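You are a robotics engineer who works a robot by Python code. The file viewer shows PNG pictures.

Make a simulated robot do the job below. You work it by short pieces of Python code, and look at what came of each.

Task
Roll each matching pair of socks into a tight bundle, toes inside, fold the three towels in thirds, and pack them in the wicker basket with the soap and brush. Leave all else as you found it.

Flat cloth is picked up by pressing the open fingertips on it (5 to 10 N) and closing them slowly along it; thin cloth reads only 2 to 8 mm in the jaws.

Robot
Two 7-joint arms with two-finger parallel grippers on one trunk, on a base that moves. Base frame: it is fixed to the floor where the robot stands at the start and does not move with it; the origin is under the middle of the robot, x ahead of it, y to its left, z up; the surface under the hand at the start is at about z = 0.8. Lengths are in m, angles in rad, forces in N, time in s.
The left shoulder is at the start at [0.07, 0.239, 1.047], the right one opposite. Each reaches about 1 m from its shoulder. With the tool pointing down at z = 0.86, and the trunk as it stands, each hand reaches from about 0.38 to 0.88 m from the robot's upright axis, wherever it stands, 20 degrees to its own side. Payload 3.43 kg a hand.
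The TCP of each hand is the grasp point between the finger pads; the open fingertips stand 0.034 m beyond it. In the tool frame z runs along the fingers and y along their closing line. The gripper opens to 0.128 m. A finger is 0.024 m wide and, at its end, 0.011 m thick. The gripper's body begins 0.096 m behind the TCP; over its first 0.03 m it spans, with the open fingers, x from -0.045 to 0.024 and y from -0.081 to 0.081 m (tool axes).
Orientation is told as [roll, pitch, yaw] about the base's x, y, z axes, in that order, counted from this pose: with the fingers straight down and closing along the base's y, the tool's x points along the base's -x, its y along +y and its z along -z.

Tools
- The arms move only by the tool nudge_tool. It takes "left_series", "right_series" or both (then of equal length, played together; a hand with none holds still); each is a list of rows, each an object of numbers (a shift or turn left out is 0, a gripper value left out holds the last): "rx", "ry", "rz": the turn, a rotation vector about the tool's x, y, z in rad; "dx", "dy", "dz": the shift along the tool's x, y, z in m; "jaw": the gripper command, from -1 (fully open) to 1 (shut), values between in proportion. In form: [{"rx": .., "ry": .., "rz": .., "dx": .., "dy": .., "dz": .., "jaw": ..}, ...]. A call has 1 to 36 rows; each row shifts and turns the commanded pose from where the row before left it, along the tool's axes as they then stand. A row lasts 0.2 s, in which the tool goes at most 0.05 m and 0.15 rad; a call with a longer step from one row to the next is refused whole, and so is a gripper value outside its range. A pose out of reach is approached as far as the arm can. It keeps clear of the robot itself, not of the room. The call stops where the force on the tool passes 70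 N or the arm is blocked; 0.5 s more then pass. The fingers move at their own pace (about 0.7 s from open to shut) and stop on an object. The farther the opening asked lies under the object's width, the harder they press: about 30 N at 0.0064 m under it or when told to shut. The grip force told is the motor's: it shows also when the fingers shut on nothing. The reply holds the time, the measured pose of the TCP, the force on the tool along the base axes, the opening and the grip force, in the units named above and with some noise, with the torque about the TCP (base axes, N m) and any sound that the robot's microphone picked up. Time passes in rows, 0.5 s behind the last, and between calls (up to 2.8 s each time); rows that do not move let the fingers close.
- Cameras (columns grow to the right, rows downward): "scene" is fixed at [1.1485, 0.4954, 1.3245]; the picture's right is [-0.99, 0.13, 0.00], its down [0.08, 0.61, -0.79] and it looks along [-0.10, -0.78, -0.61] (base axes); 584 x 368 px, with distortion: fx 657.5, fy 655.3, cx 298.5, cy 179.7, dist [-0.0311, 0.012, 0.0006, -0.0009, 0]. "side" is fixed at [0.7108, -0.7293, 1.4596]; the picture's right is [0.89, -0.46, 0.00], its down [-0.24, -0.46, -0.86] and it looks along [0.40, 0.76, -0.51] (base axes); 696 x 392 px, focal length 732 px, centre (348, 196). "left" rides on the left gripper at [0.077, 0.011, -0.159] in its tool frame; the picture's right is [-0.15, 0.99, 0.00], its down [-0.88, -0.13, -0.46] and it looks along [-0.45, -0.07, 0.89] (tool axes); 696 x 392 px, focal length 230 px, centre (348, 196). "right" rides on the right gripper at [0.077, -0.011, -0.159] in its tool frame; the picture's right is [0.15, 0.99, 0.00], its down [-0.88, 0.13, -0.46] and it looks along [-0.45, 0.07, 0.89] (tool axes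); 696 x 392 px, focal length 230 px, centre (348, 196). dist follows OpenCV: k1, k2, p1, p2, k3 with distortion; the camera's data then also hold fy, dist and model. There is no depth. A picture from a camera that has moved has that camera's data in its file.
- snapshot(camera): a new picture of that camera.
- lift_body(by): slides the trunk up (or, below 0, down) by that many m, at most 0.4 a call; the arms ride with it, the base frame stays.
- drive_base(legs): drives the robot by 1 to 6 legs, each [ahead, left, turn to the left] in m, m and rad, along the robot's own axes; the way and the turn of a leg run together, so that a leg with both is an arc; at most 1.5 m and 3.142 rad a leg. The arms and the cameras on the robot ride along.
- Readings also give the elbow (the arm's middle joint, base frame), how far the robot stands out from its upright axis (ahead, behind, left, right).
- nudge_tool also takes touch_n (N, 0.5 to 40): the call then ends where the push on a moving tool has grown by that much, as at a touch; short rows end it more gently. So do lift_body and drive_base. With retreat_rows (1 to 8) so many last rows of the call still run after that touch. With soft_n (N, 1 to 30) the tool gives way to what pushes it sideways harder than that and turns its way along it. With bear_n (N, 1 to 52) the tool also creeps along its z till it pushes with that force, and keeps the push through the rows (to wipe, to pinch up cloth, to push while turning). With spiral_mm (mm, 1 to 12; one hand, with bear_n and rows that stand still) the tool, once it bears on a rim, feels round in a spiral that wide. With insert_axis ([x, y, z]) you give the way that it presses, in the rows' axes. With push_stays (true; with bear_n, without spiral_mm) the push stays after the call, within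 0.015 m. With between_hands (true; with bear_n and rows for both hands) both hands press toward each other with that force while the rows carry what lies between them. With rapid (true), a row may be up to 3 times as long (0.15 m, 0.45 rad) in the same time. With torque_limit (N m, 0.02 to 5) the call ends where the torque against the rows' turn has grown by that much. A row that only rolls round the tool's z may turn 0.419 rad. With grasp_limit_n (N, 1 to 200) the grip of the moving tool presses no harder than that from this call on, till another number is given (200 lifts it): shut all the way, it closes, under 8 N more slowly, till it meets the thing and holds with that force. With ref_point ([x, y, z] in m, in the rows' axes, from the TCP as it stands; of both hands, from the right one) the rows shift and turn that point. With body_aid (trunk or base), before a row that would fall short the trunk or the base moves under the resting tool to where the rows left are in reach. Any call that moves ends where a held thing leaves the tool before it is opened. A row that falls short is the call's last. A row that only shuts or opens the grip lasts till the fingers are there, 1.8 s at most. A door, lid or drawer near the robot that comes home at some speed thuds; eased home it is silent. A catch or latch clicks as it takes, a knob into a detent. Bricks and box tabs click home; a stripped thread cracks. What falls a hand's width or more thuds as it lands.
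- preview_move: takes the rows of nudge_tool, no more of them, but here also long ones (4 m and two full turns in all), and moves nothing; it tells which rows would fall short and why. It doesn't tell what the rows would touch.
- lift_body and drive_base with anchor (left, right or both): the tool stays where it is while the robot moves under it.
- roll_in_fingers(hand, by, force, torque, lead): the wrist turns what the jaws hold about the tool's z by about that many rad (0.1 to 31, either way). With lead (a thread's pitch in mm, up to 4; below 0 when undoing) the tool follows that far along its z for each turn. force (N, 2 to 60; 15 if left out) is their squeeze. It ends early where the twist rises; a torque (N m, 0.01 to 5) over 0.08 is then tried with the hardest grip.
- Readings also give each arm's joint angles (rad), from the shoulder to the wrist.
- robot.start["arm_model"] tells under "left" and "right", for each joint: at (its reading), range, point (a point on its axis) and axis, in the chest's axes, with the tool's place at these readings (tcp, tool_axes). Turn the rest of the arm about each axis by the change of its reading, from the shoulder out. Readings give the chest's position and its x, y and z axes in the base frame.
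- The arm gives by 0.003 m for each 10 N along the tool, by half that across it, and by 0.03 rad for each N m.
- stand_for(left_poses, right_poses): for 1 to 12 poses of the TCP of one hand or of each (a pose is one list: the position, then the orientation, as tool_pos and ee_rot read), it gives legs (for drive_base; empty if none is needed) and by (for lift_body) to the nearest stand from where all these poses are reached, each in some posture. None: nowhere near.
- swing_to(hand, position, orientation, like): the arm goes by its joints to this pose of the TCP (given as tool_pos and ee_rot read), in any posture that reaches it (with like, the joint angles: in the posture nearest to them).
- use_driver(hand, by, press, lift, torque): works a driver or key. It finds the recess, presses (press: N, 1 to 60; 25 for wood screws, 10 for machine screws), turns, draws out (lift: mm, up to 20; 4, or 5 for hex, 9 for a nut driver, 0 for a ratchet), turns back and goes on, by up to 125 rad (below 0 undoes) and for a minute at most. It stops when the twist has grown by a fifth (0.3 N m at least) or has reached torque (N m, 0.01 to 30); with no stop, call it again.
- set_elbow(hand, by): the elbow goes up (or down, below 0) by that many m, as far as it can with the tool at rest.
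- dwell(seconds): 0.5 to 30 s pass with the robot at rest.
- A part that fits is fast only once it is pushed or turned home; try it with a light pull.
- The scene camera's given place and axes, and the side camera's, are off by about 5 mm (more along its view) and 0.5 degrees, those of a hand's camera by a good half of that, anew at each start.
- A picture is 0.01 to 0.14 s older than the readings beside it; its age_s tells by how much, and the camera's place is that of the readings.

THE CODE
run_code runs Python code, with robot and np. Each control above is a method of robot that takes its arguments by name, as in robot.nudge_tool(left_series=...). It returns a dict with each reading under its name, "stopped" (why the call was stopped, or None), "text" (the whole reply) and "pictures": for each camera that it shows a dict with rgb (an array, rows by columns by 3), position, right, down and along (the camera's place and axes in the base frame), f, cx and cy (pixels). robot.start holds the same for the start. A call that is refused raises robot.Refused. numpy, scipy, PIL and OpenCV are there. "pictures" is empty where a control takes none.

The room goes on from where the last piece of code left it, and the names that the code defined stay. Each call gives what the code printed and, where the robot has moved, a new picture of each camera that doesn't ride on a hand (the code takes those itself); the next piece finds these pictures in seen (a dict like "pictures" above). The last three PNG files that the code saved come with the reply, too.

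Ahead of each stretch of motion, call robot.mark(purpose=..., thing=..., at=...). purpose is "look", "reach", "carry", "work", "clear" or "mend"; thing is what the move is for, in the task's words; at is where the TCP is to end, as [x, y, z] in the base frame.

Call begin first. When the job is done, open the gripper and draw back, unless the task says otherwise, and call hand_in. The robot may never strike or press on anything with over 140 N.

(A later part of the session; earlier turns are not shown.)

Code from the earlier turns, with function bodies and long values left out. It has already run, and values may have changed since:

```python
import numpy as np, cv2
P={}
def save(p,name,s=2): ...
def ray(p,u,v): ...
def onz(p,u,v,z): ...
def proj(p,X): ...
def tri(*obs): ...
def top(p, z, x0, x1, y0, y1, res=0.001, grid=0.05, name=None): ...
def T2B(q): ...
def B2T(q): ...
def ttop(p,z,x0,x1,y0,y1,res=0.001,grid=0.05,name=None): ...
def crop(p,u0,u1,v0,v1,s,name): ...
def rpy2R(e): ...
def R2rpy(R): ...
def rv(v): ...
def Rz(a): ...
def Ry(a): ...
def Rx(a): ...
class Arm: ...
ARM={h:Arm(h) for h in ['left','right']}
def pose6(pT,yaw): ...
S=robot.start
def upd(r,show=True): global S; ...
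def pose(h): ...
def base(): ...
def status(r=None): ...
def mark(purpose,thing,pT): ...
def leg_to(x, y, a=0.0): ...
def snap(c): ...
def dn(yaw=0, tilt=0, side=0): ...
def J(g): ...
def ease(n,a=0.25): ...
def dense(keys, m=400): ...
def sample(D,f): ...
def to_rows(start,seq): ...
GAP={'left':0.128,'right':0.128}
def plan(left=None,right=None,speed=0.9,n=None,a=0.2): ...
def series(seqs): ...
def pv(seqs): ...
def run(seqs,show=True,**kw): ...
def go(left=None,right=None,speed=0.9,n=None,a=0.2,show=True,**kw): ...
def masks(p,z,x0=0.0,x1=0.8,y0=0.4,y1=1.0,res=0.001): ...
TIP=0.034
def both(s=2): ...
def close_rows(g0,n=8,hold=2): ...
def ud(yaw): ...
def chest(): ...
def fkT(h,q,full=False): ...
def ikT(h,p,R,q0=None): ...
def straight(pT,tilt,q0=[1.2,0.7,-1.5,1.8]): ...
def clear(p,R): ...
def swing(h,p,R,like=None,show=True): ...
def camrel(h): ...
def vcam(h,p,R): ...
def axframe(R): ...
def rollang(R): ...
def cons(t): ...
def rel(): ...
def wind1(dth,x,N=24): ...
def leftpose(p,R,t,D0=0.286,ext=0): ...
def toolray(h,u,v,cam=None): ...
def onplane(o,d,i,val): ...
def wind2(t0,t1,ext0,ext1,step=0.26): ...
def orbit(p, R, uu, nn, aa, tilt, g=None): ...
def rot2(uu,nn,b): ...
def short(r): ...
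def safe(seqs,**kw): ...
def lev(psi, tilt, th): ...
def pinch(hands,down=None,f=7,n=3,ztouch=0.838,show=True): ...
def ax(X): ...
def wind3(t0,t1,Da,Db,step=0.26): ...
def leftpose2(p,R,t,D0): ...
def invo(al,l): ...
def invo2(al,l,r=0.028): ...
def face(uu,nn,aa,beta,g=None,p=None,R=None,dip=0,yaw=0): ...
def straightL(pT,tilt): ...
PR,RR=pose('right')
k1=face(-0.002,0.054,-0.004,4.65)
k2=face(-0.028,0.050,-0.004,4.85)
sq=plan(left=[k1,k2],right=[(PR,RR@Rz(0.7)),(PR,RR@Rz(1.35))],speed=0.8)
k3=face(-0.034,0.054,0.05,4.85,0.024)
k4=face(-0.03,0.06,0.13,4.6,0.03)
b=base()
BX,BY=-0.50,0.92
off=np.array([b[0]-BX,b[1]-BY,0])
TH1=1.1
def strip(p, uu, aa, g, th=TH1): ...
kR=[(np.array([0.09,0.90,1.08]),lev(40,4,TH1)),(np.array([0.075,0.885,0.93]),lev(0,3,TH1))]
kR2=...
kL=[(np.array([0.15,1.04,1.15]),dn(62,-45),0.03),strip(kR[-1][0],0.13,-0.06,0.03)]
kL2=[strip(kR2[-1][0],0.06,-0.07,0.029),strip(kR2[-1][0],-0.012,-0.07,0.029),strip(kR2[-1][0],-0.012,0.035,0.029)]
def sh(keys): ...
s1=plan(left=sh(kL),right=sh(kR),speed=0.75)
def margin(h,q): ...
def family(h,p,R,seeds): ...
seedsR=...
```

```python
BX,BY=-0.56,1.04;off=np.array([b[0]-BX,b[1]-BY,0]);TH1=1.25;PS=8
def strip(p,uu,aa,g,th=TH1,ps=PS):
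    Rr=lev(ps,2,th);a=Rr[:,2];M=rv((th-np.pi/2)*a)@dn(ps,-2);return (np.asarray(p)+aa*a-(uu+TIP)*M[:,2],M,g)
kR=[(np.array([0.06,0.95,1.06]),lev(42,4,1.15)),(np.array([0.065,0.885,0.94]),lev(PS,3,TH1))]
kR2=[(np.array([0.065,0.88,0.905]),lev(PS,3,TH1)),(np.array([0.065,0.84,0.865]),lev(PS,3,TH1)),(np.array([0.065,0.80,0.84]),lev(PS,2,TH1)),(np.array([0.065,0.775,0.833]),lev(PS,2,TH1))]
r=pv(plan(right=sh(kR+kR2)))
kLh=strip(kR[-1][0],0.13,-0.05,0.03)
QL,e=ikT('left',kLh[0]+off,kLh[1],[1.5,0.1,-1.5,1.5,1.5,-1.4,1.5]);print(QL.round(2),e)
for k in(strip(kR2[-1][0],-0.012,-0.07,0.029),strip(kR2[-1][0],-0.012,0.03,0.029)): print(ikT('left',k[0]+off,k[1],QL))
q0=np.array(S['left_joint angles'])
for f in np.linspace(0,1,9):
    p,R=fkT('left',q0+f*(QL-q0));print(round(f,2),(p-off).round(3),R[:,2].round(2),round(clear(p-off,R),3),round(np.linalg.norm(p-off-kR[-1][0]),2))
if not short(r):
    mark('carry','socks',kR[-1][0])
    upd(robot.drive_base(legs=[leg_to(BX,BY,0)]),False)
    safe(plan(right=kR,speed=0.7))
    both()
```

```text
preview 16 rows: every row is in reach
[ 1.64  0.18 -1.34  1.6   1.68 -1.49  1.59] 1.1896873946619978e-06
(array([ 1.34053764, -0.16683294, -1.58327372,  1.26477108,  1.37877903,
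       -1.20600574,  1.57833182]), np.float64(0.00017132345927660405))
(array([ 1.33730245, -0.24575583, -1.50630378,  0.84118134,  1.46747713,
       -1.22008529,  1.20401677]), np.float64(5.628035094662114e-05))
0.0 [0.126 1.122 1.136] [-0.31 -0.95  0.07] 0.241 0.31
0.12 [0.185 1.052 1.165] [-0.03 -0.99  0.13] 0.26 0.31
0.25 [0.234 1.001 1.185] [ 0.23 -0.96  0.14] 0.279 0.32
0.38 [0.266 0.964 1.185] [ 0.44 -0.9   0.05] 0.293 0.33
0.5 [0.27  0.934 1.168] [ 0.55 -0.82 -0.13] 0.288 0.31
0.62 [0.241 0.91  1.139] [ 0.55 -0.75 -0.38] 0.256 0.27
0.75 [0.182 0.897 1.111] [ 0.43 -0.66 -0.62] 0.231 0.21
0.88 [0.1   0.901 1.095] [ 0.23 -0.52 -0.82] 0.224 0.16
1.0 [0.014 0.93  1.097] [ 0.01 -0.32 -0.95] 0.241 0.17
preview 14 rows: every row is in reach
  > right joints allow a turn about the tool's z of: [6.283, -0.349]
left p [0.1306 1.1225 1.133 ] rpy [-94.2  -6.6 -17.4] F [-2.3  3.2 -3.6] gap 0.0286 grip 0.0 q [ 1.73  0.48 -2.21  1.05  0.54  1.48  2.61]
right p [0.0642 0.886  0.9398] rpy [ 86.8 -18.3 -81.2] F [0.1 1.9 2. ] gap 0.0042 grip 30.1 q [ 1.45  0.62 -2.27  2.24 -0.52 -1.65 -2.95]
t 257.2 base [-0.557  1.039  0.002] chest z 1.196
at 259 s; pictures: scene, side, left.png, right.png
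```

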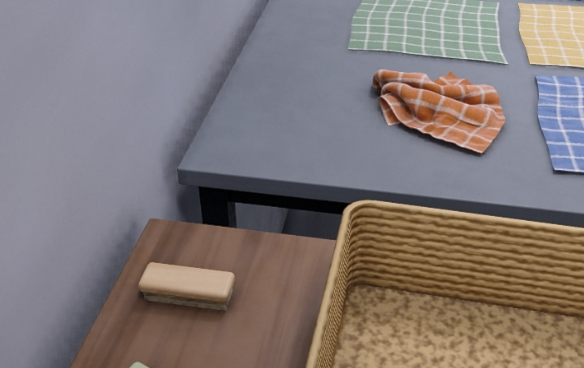

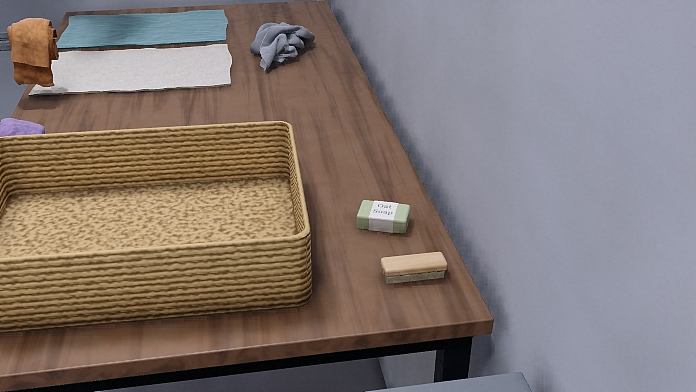

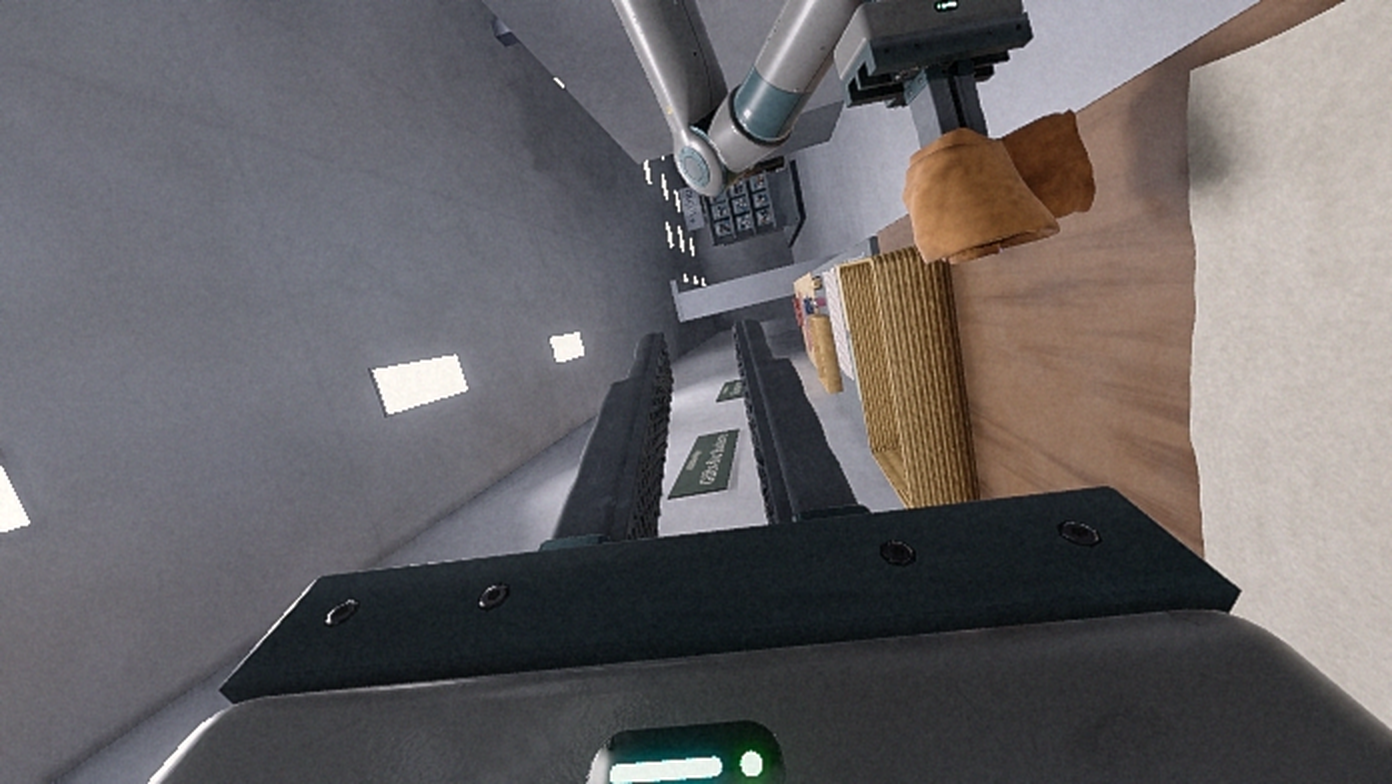

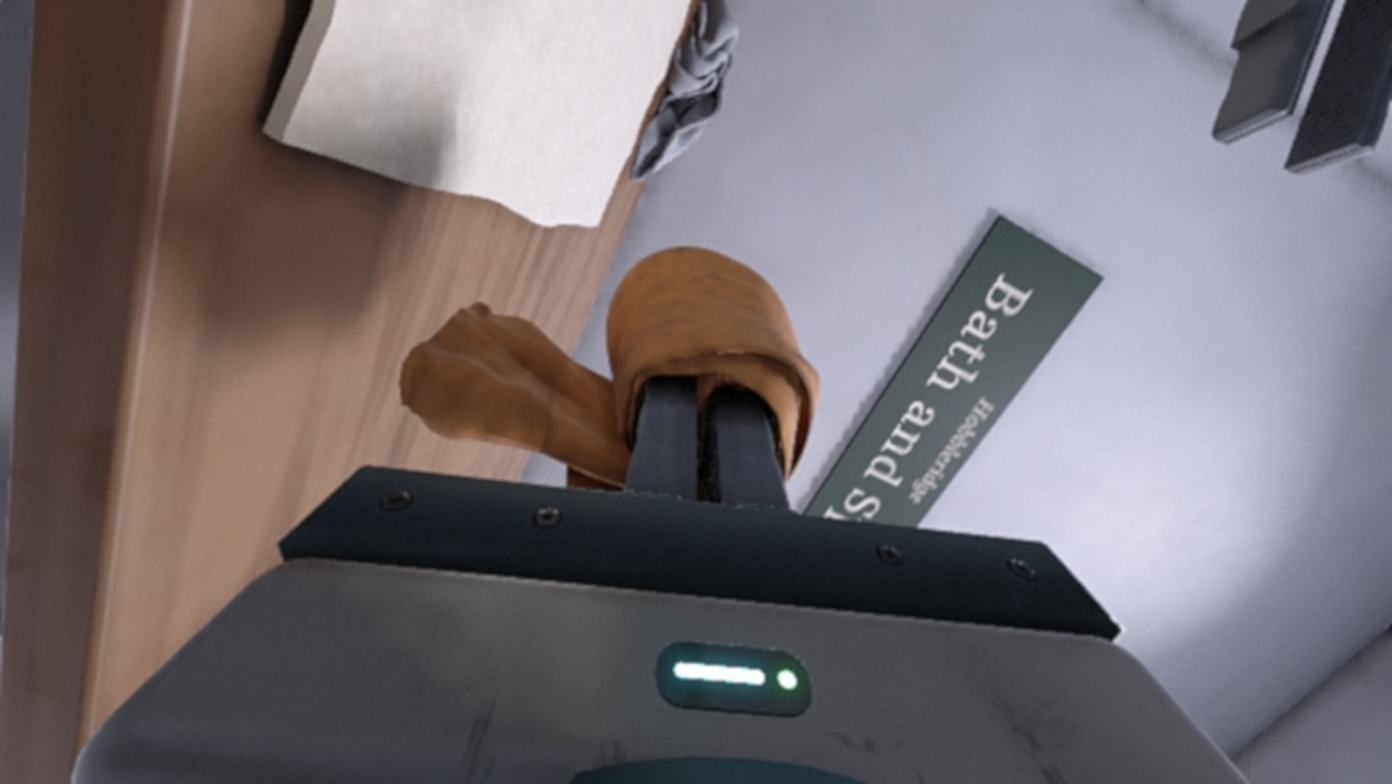

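```python
mark('carry','socks',kR2[-1][0])
kR2[-1]=(np.array([0.065,0.775,0.834]),lev(PS,2,TH1-0.05))
sq=plan(right=kR2,speed=0.3);sq['right']+=[sq['right'][-1]]
safe(sq)
TH1=rollang(pose('right')[1]);print(TH1)
kLh=strip(pose('right')[0],0.09,-0.055,0.029,th=TH1)
QL,e=ikT('left',kLh[0],kLh[1],[1.5,0.1,-1.5,1.5,1.5,-1.4,1.5]);print(QL.round(2),e)
q0=np.array(S['left_joint angles']);pr=pose('right')[0]
ds=[]
for f in np.linspace(0,1,12):
    p,R=fkT('left',q0+f*(QL-q0));ds.append((round(clear(p,R),3),round(float(np.linalg.norm(p-pr)),2)))
print(ds)
if min(d[0] for d in ds)>0.09:
    mark('reach','socks',kLh[0]);swing('left',kLh[0],kLh[1],QL)
both()
```

```text
preview 15 rows: every row is in reach
  > right joints allow a turn about the tool's z of: [6.283, -0.349]
left p [0.1307 1.122  1.1329] rpy [-94.2  -6.6 -17.4] F [-2.6  3.4 -3.7] gap 0.0286 grip 0.0 q [ 1.73  0.48 -2.21  1.05  0.54  1.49  2.61]
right p [0.0647 0.7744 0.8339] rpy [ 87.9 -21.4 -81.2] F [0.2 1.5 2.2] gap 0.0042 grip 30.0 q [ 1.25  0.83 -2.3   1.99 -0.84 -1.43 -2.81]
t 263.0 base [-0.557  1.039  0.002] chest z 1.1971
1.1975664807721098
[ 1.44 -0.04 -1.47  1.44  1.45 -1.28  1.6 ] 0.00011684577707365573
[(np.float64(0.241), 0.46), (np.float64(0.238), 0.43), (np.float64(0.236), 0.41), (np.float64(0.232), 0.39), (np.float64(0.227), 0.37), (np.float64(0.212), 0.34), (np.float64(0.179), 0.3), (np.float64(0.146), 0.26), (np.float64(0.117), 0.21), (np.float64(0.096), 0.16), (np.float64(0.088), 0.13), (np.float64(0.092), 0.14)]
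at 265 s; pictures: scene, side, left.png, right.png
```

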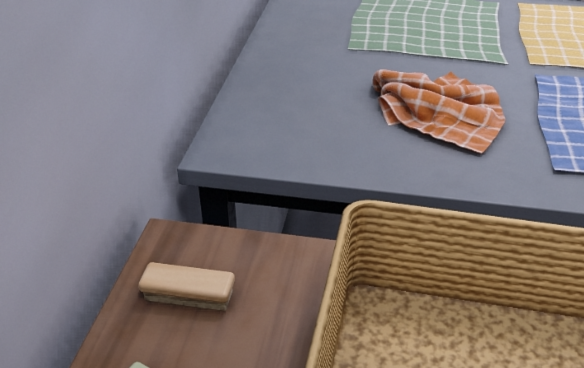

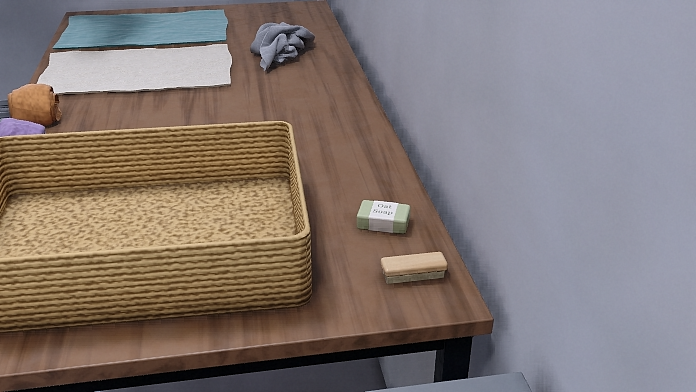

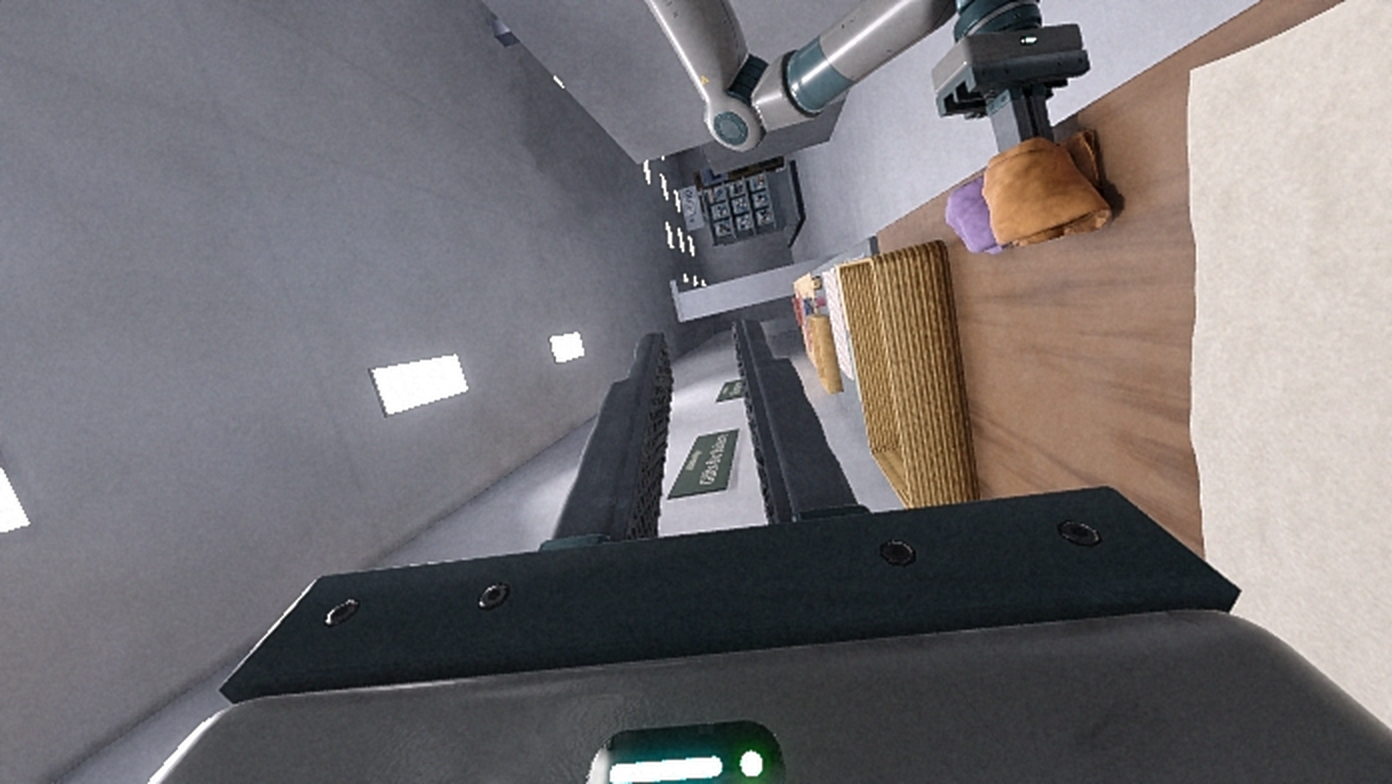

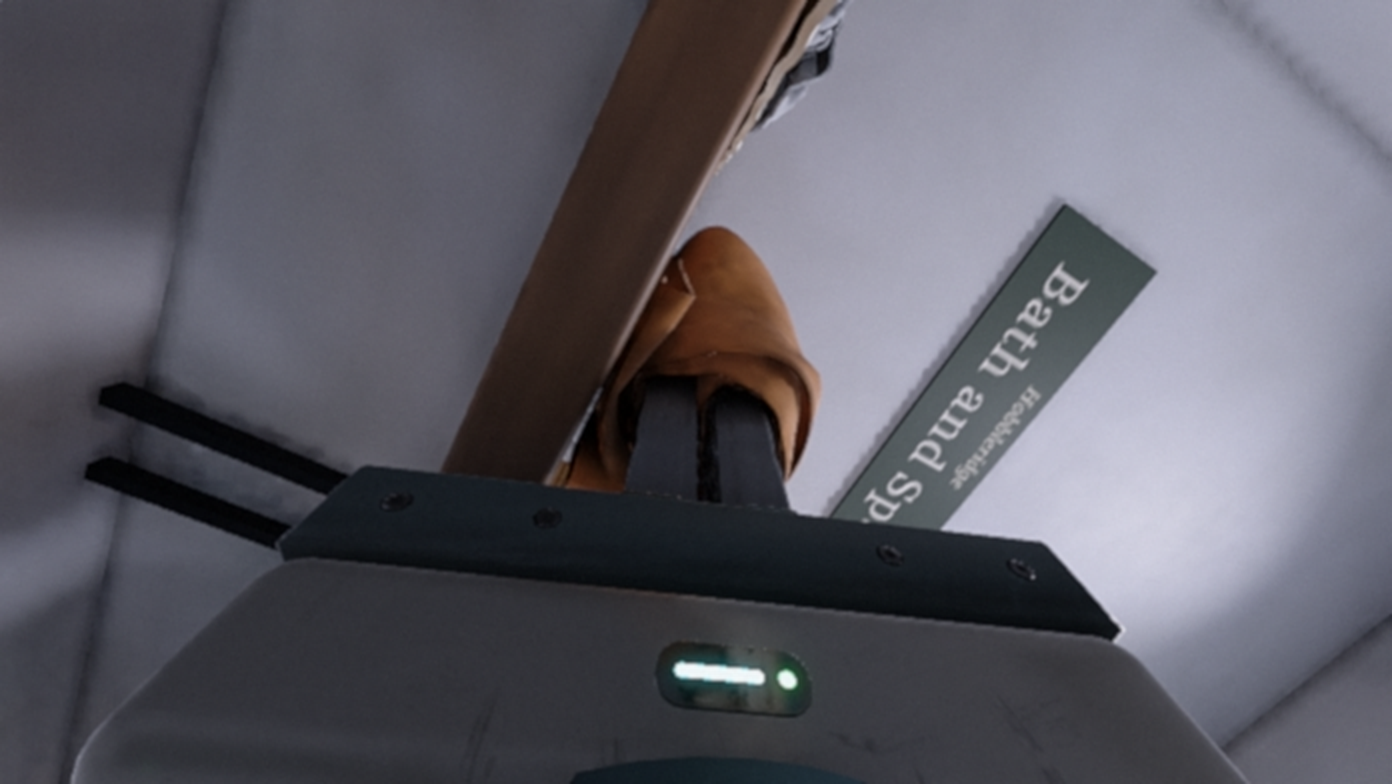

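```python
crop(P['left'],460,580,50,140,9,'c.png')
kLh=strip(pose('right')[0],0.125,-0.05,0.029,th=TH1)
QL,e=ikT('left',kLh[0],kLh[1],[1.5,0.1,-1.5,1.5,1.5,-1.4,1.5])
mark('reach','socks',kLh[0]);swing('left',kLh[0],kLh[1],QL)
both()
```

```text
left p [0.0121 0.8253 0.9835] rpy [-21.3   2.1   7.9] F [-1.6 -0.4 -1.5] gap 0.0286 grip 0.0 q [ 1.47 -0.01 -1.42  1.48  1.48 -1.34  1.61]
right p [0.0648 0.7737 0.8339] rpy [ 87.9 -21.4 -81.3] F [0.8 1.6 2.3] gap 0.0042 grip 29.7 q [ 1.25  0.82 -2.3   1.99 -0.84 -1.44 -2.81]
t 271.4 base [-0.557  1.039  0.002] chest z 1.1998
at 271 s; pictures: scene, side, c.png, left.png, right.png
```

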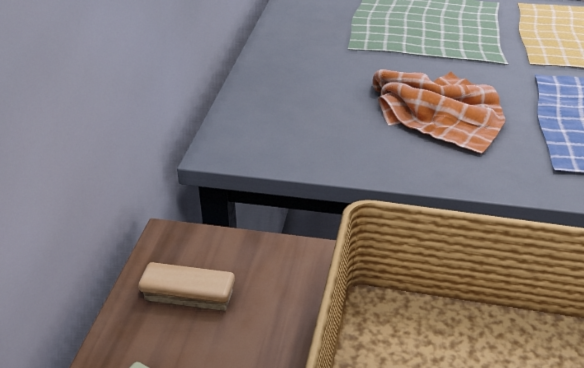

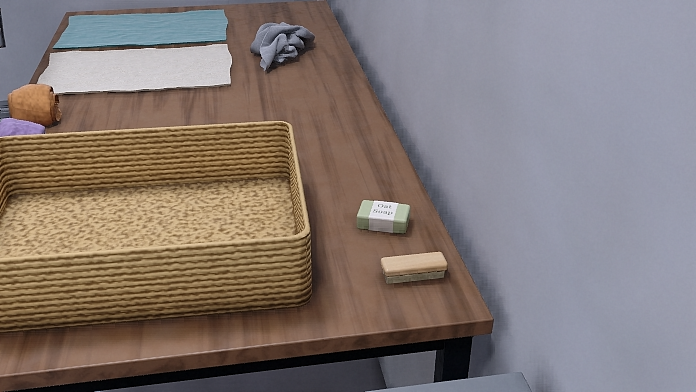

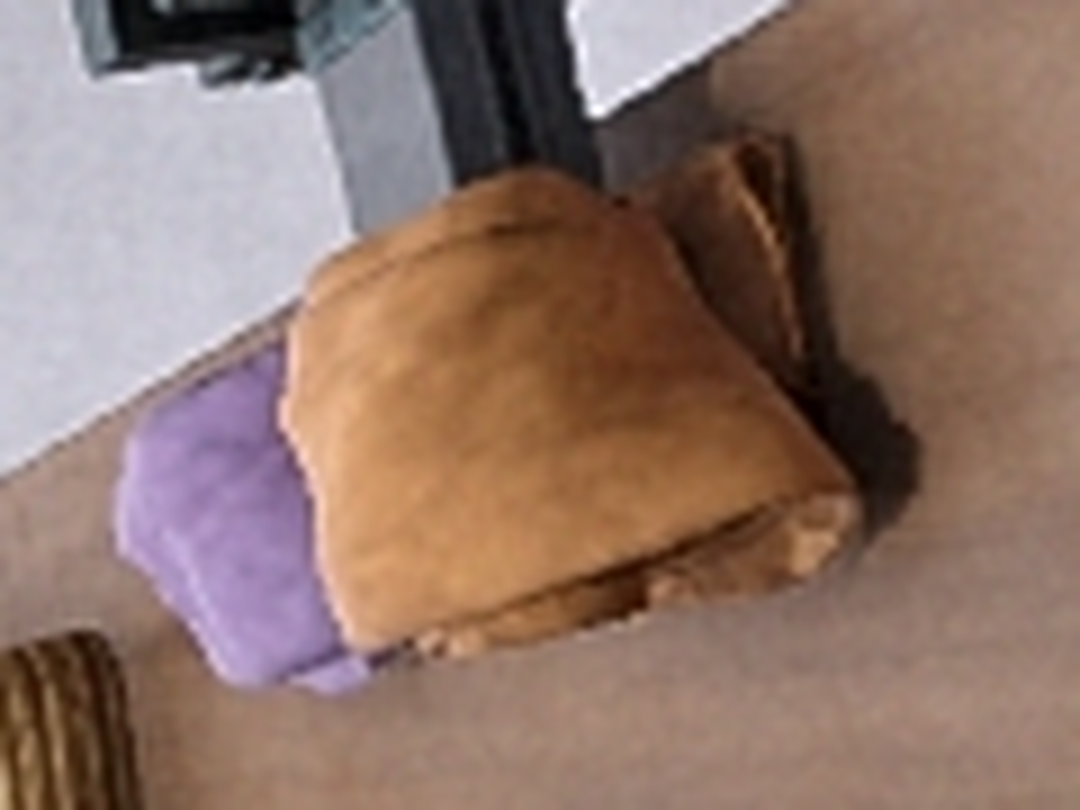

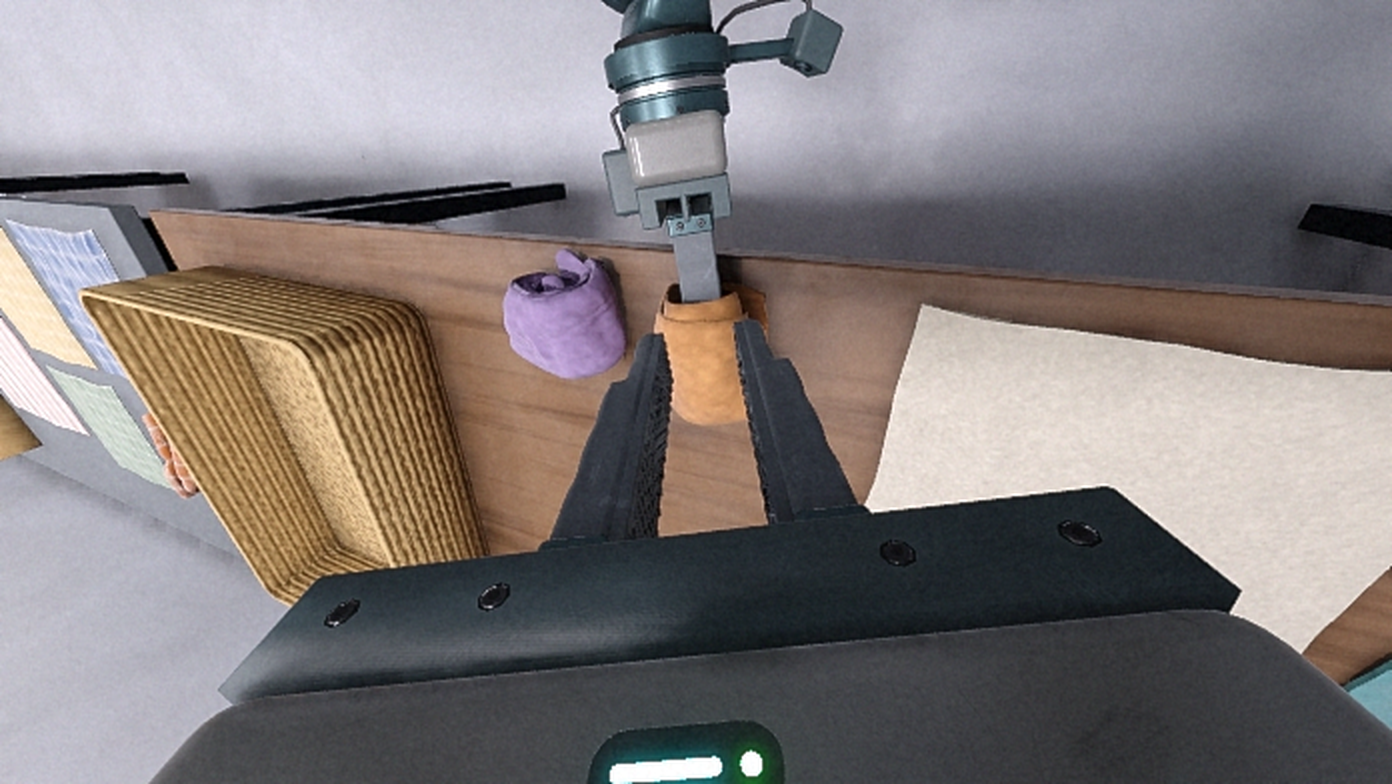

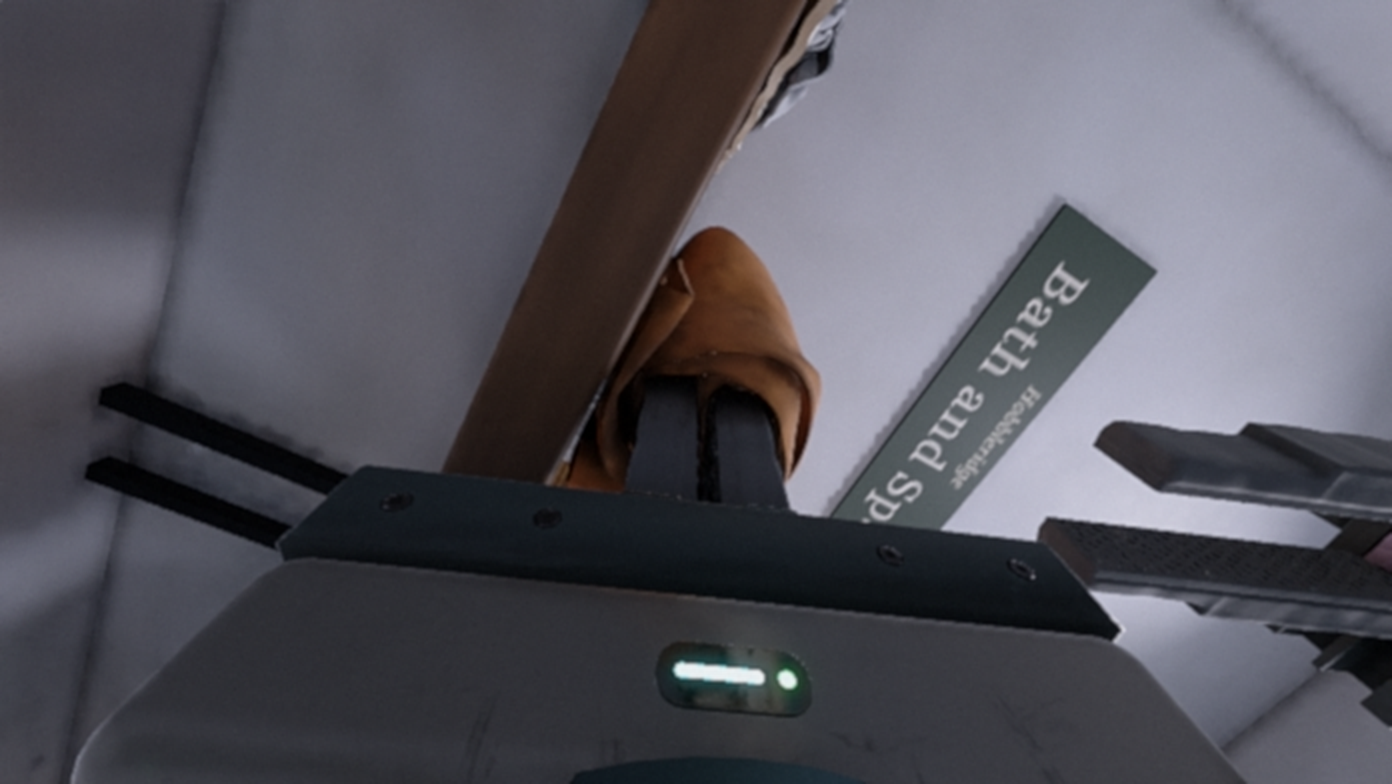

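```python
pr,Rr=pose('right');a=Rr[:,2]
k1=strip(pr,0.05,-0.064,0.029,th=TH1);k2=strip(pr,-0.016,-0.065,0.029,th=TH1)
mark('work','socks',k2[0])
safe(plan(left=[k1],speed=0.5),show=False)
safe(plan(left=[k2],speed=0.3),touch_n=6)
upd(robot.nudge_tool(right_series=[dict(jaw=J(0.009))]),False);GAP['right']=0.009
pr,Rr=pose('right');pl,Rl=pose('left')
sq=plan(left=[(pl+0.028*a+[0,0,0.001],Rl)],right=[(pr-0.022*a,Rr)],n=8)
for h in sq: sq[h]+=[sq[h][-1]]*2
safe(sq)
both()
```

```text
preview 4 rows: every row is in reach
preview 6 rows: every row is in reach
  > left joints allow a turn about the tool's z of: [4.538, -1.745]
left p [2.000e-04 7.709e-01 8.530e-01] rpy [-21.3   2.1   7.8] F [-1.3  0.  -0.2] gap 0.0286 grip 0.0 q [ 1.28 -0.14 -1.52  1.31  1.31 -1.2   1.57]
right p [0.0648 0.7736 0.8338] rpy [ 87.9 -21.4 -81.3] F [0.9 1.5 2.2] gap 0.0042 grip 29.9 q [ 1.25  0.82 -2.3   1.99 -0.84 -1.44 -2.81]
t 275.7 base [-0.557  1.039  0.002] chest z 1.1998
preview 10 rows: every row is in reach
  > left joints allow a turn about the tool's z of: [4.363, -1.571]
  > right joints allow a turn about the tool's z of: [6.283, -0.175]
left p [0.0246 0.7736 0.8533] rpy [-21.3   2.1   8.1] F [-10.1  -0.6   0. ] gap 0.029 grip 2.6 q [ 1.29 -0.14 -1.5   1.22  1.33 -1.2   1.49]
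right p [0.0474 0.7717 0.8361] rpy [ 87.9 -21.3 -81.4] F [9.2 3.1 1.2] gap 0.0084 grip 0.1 q [ 1.23  0.84 -2.31  2.03 -0.86 -1.46 -2.83]
t 279.1 base [-0.557  1.039  0.002] chest z 1.1998
at 279 s; pictures: scene, side, left.png, right.png
```

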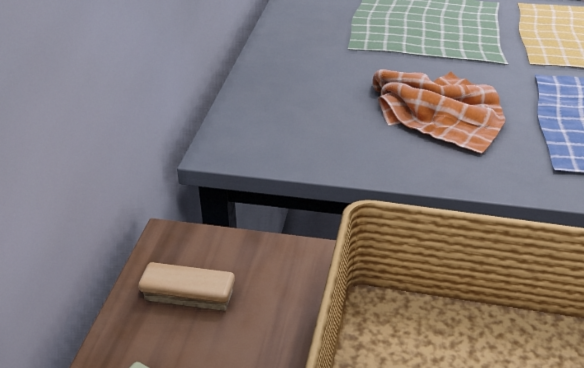

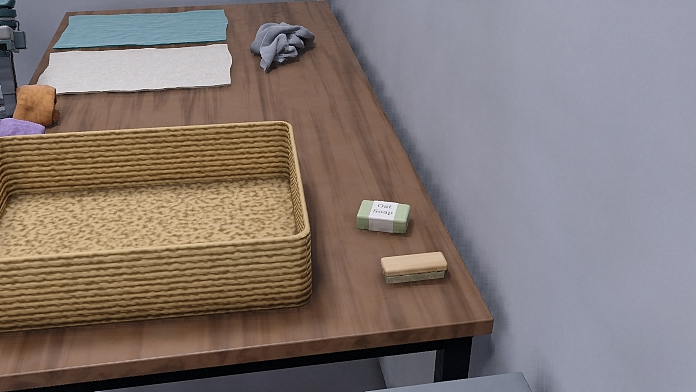

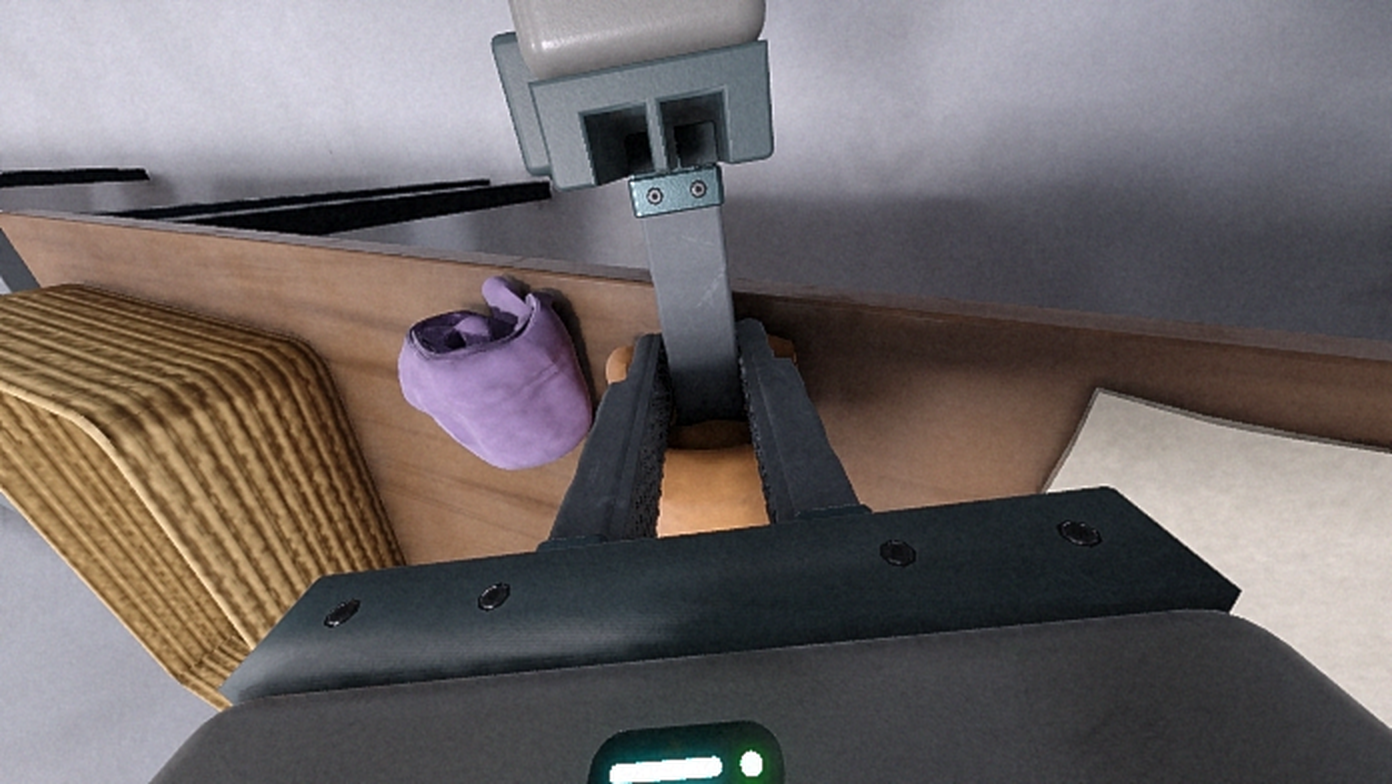

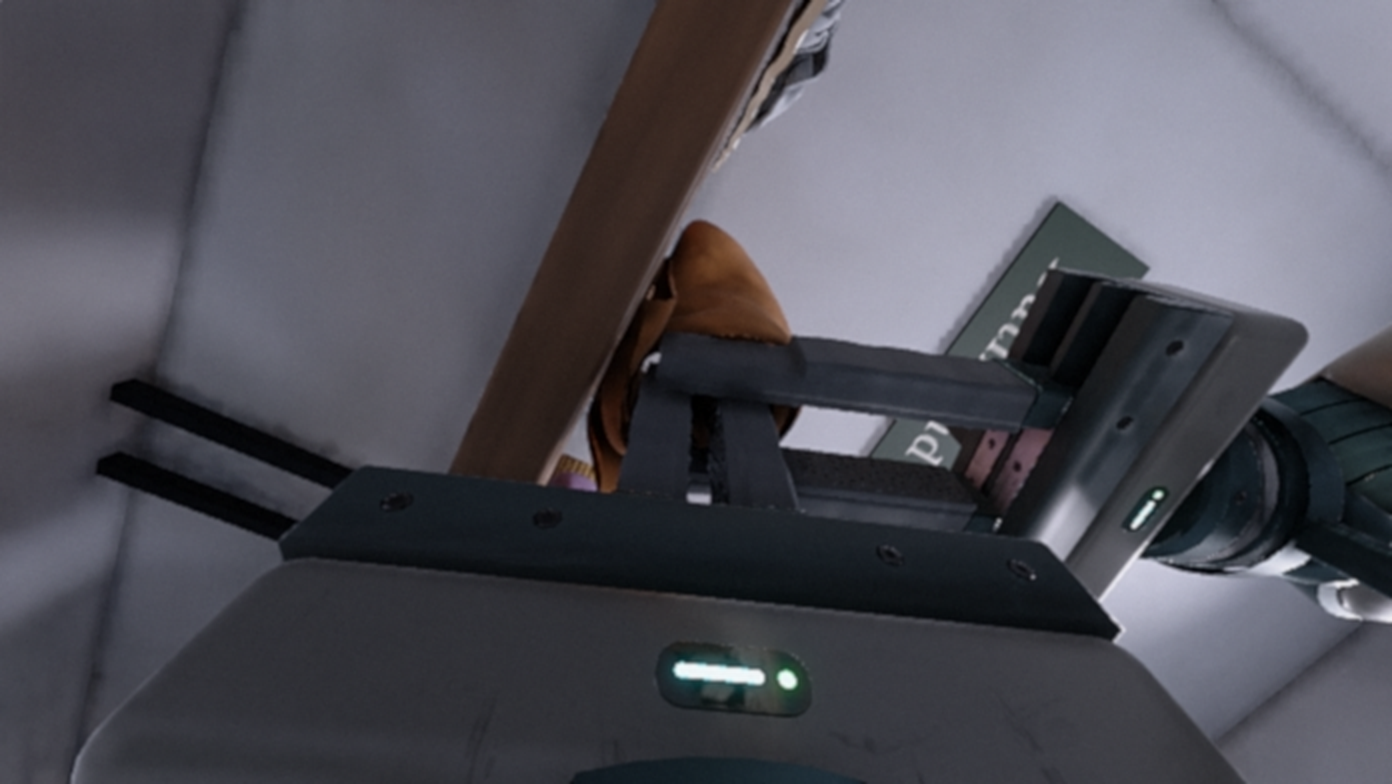

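```python
pr,Rr=pose('right');pl,Rl=pose('left')
sq=plan(left=[(pl+0.006*a,Rl)],right=[(pr-0.026*a,Rr)],n=8)
for h in sq: sq[h]+=[sq[h][-1]]*2
safe(sq)
both()
```

```text
preview 10 rows: every row is in reach
  > left joints allow a turn about the tool's z of: [4.363, -1.571]
  > right joints allow a turn about the tool's z of: [6.283, -0.175]
left p [0.0333 0.7752 0.8527] rpy [-21.3   1.8   8.2] F [-4.2 -0.5 -0.9] gap 0.0286 grip 0.4 q [ 1.29 -0.15 -1.5   1.2   1.34 -1.2   1.47]
right p [0.019  0.7675 0.8365] rpy [ 87.9 -21.3 -81.3] F [3.2 2.2 2.2] gap 0.0088 grip 1.4 q [ 1.2   0.87 -2.32  2.09 -0.91 -1.5  -2.85]
t 281.2 base [-0.557  1.039  0.002] chest z 1.1998
at 282 s; pictures: scene, side, left.png, right.png
```

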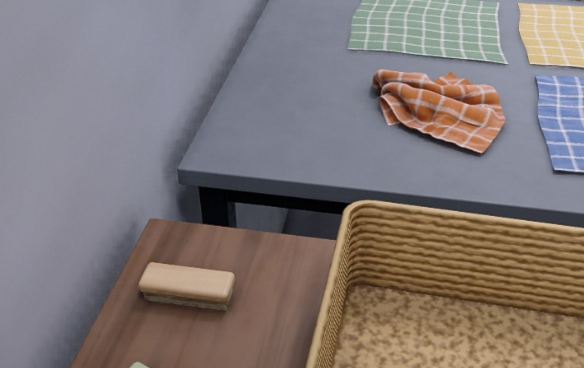

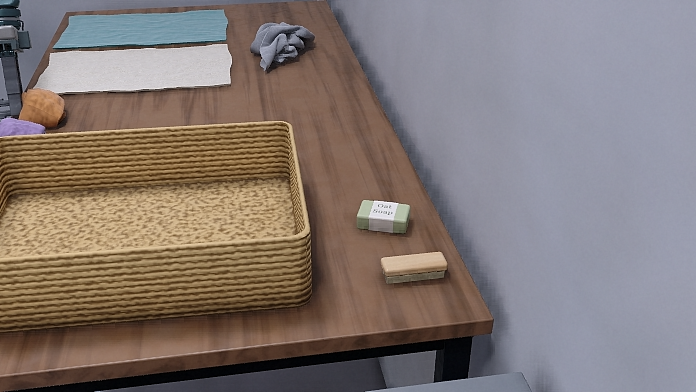

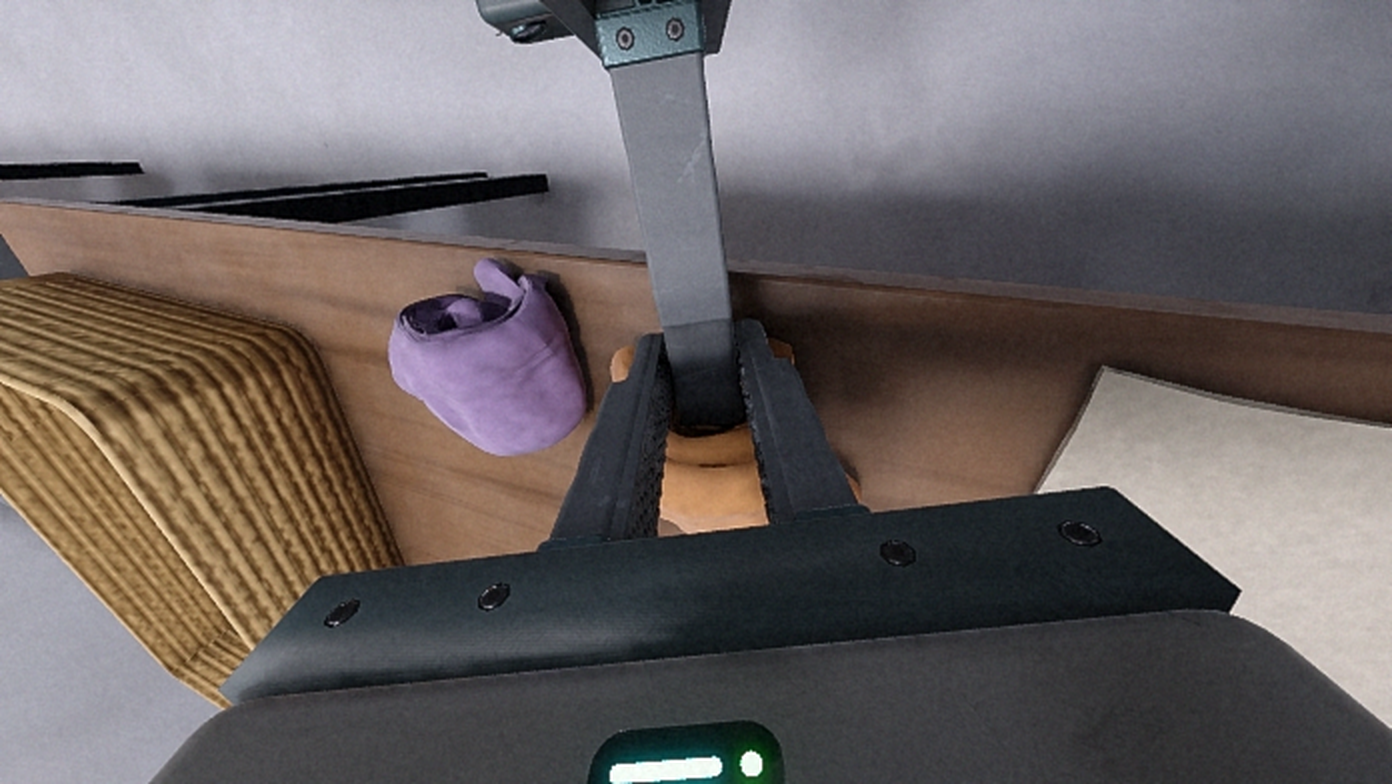

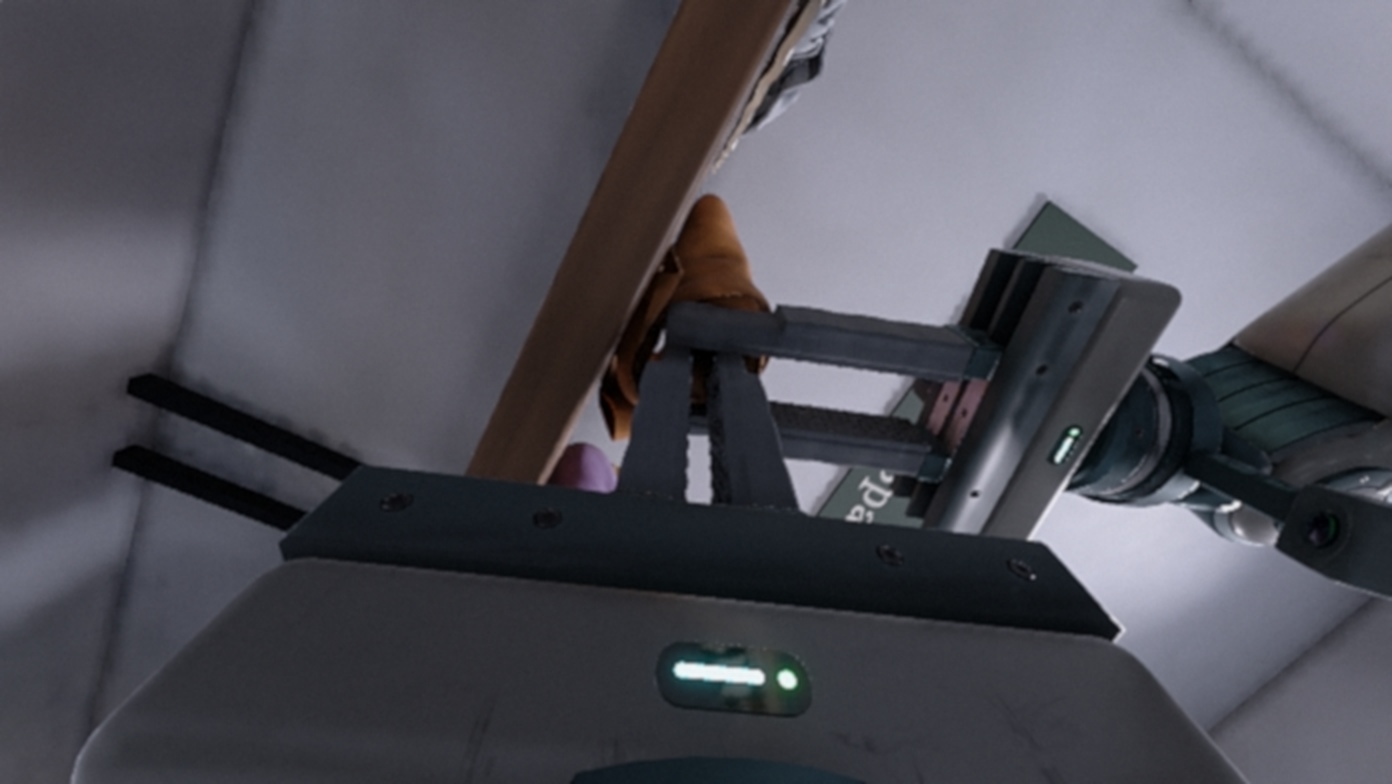

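```python
pr,Rr=pose('right');pl,Rl=pose('left')
mark('clear','socks',pr-0.05*a)
sq=plan(left=[(pl+0.004*a,Rl)],right=[(pr-0.048*a,Rr)],n=8)
up=-Rl[:,2]
s2=[(pl+da*a+du*up,Rl,None) for da,du in((-0.004,0.002),(-0.011,0.012),(-0.012,0.035),(-0.006,0.07),(0.005,0.10),(0.01,0.115))]
sq['left']+=s2;sq['right']+=[sq['right'][-1]]*len(s2)
safe(sq)
both();crop(P['right'],280,420,70,210,7,'c.png')
```

```text
preview 14 rows: every row is in reach
  > left joints allow a turn about the tool's z of: [4.363, -1.745]
  > right joints allow a turn about the tool's z of: [6.109, -0.175]
left p [0.0407 0.8192 0.96  ] rpy [-21.3   1.7   8.3] F [-1.3 -0.4 -1.1] gap 0.0286 grip 0.1 q [ 1.45 -0.04 -1.43  1.36  1.46 -1.31  1.52]
right p [-0.03    0.761   0.8377] rpy [ 87.8 -21.3 -81.3] F [0.9 1.1 1.9] gap 0.0086 grip 0.4 q [ 1.12  0.94 -2.3   2.18 -1.   -1.54 -2.92]
t 285.0 base [-0.557  1.039  0.002] chest z 1.1966
at 285 s; pictures: scene, side, left.png, right.png, c.png
```

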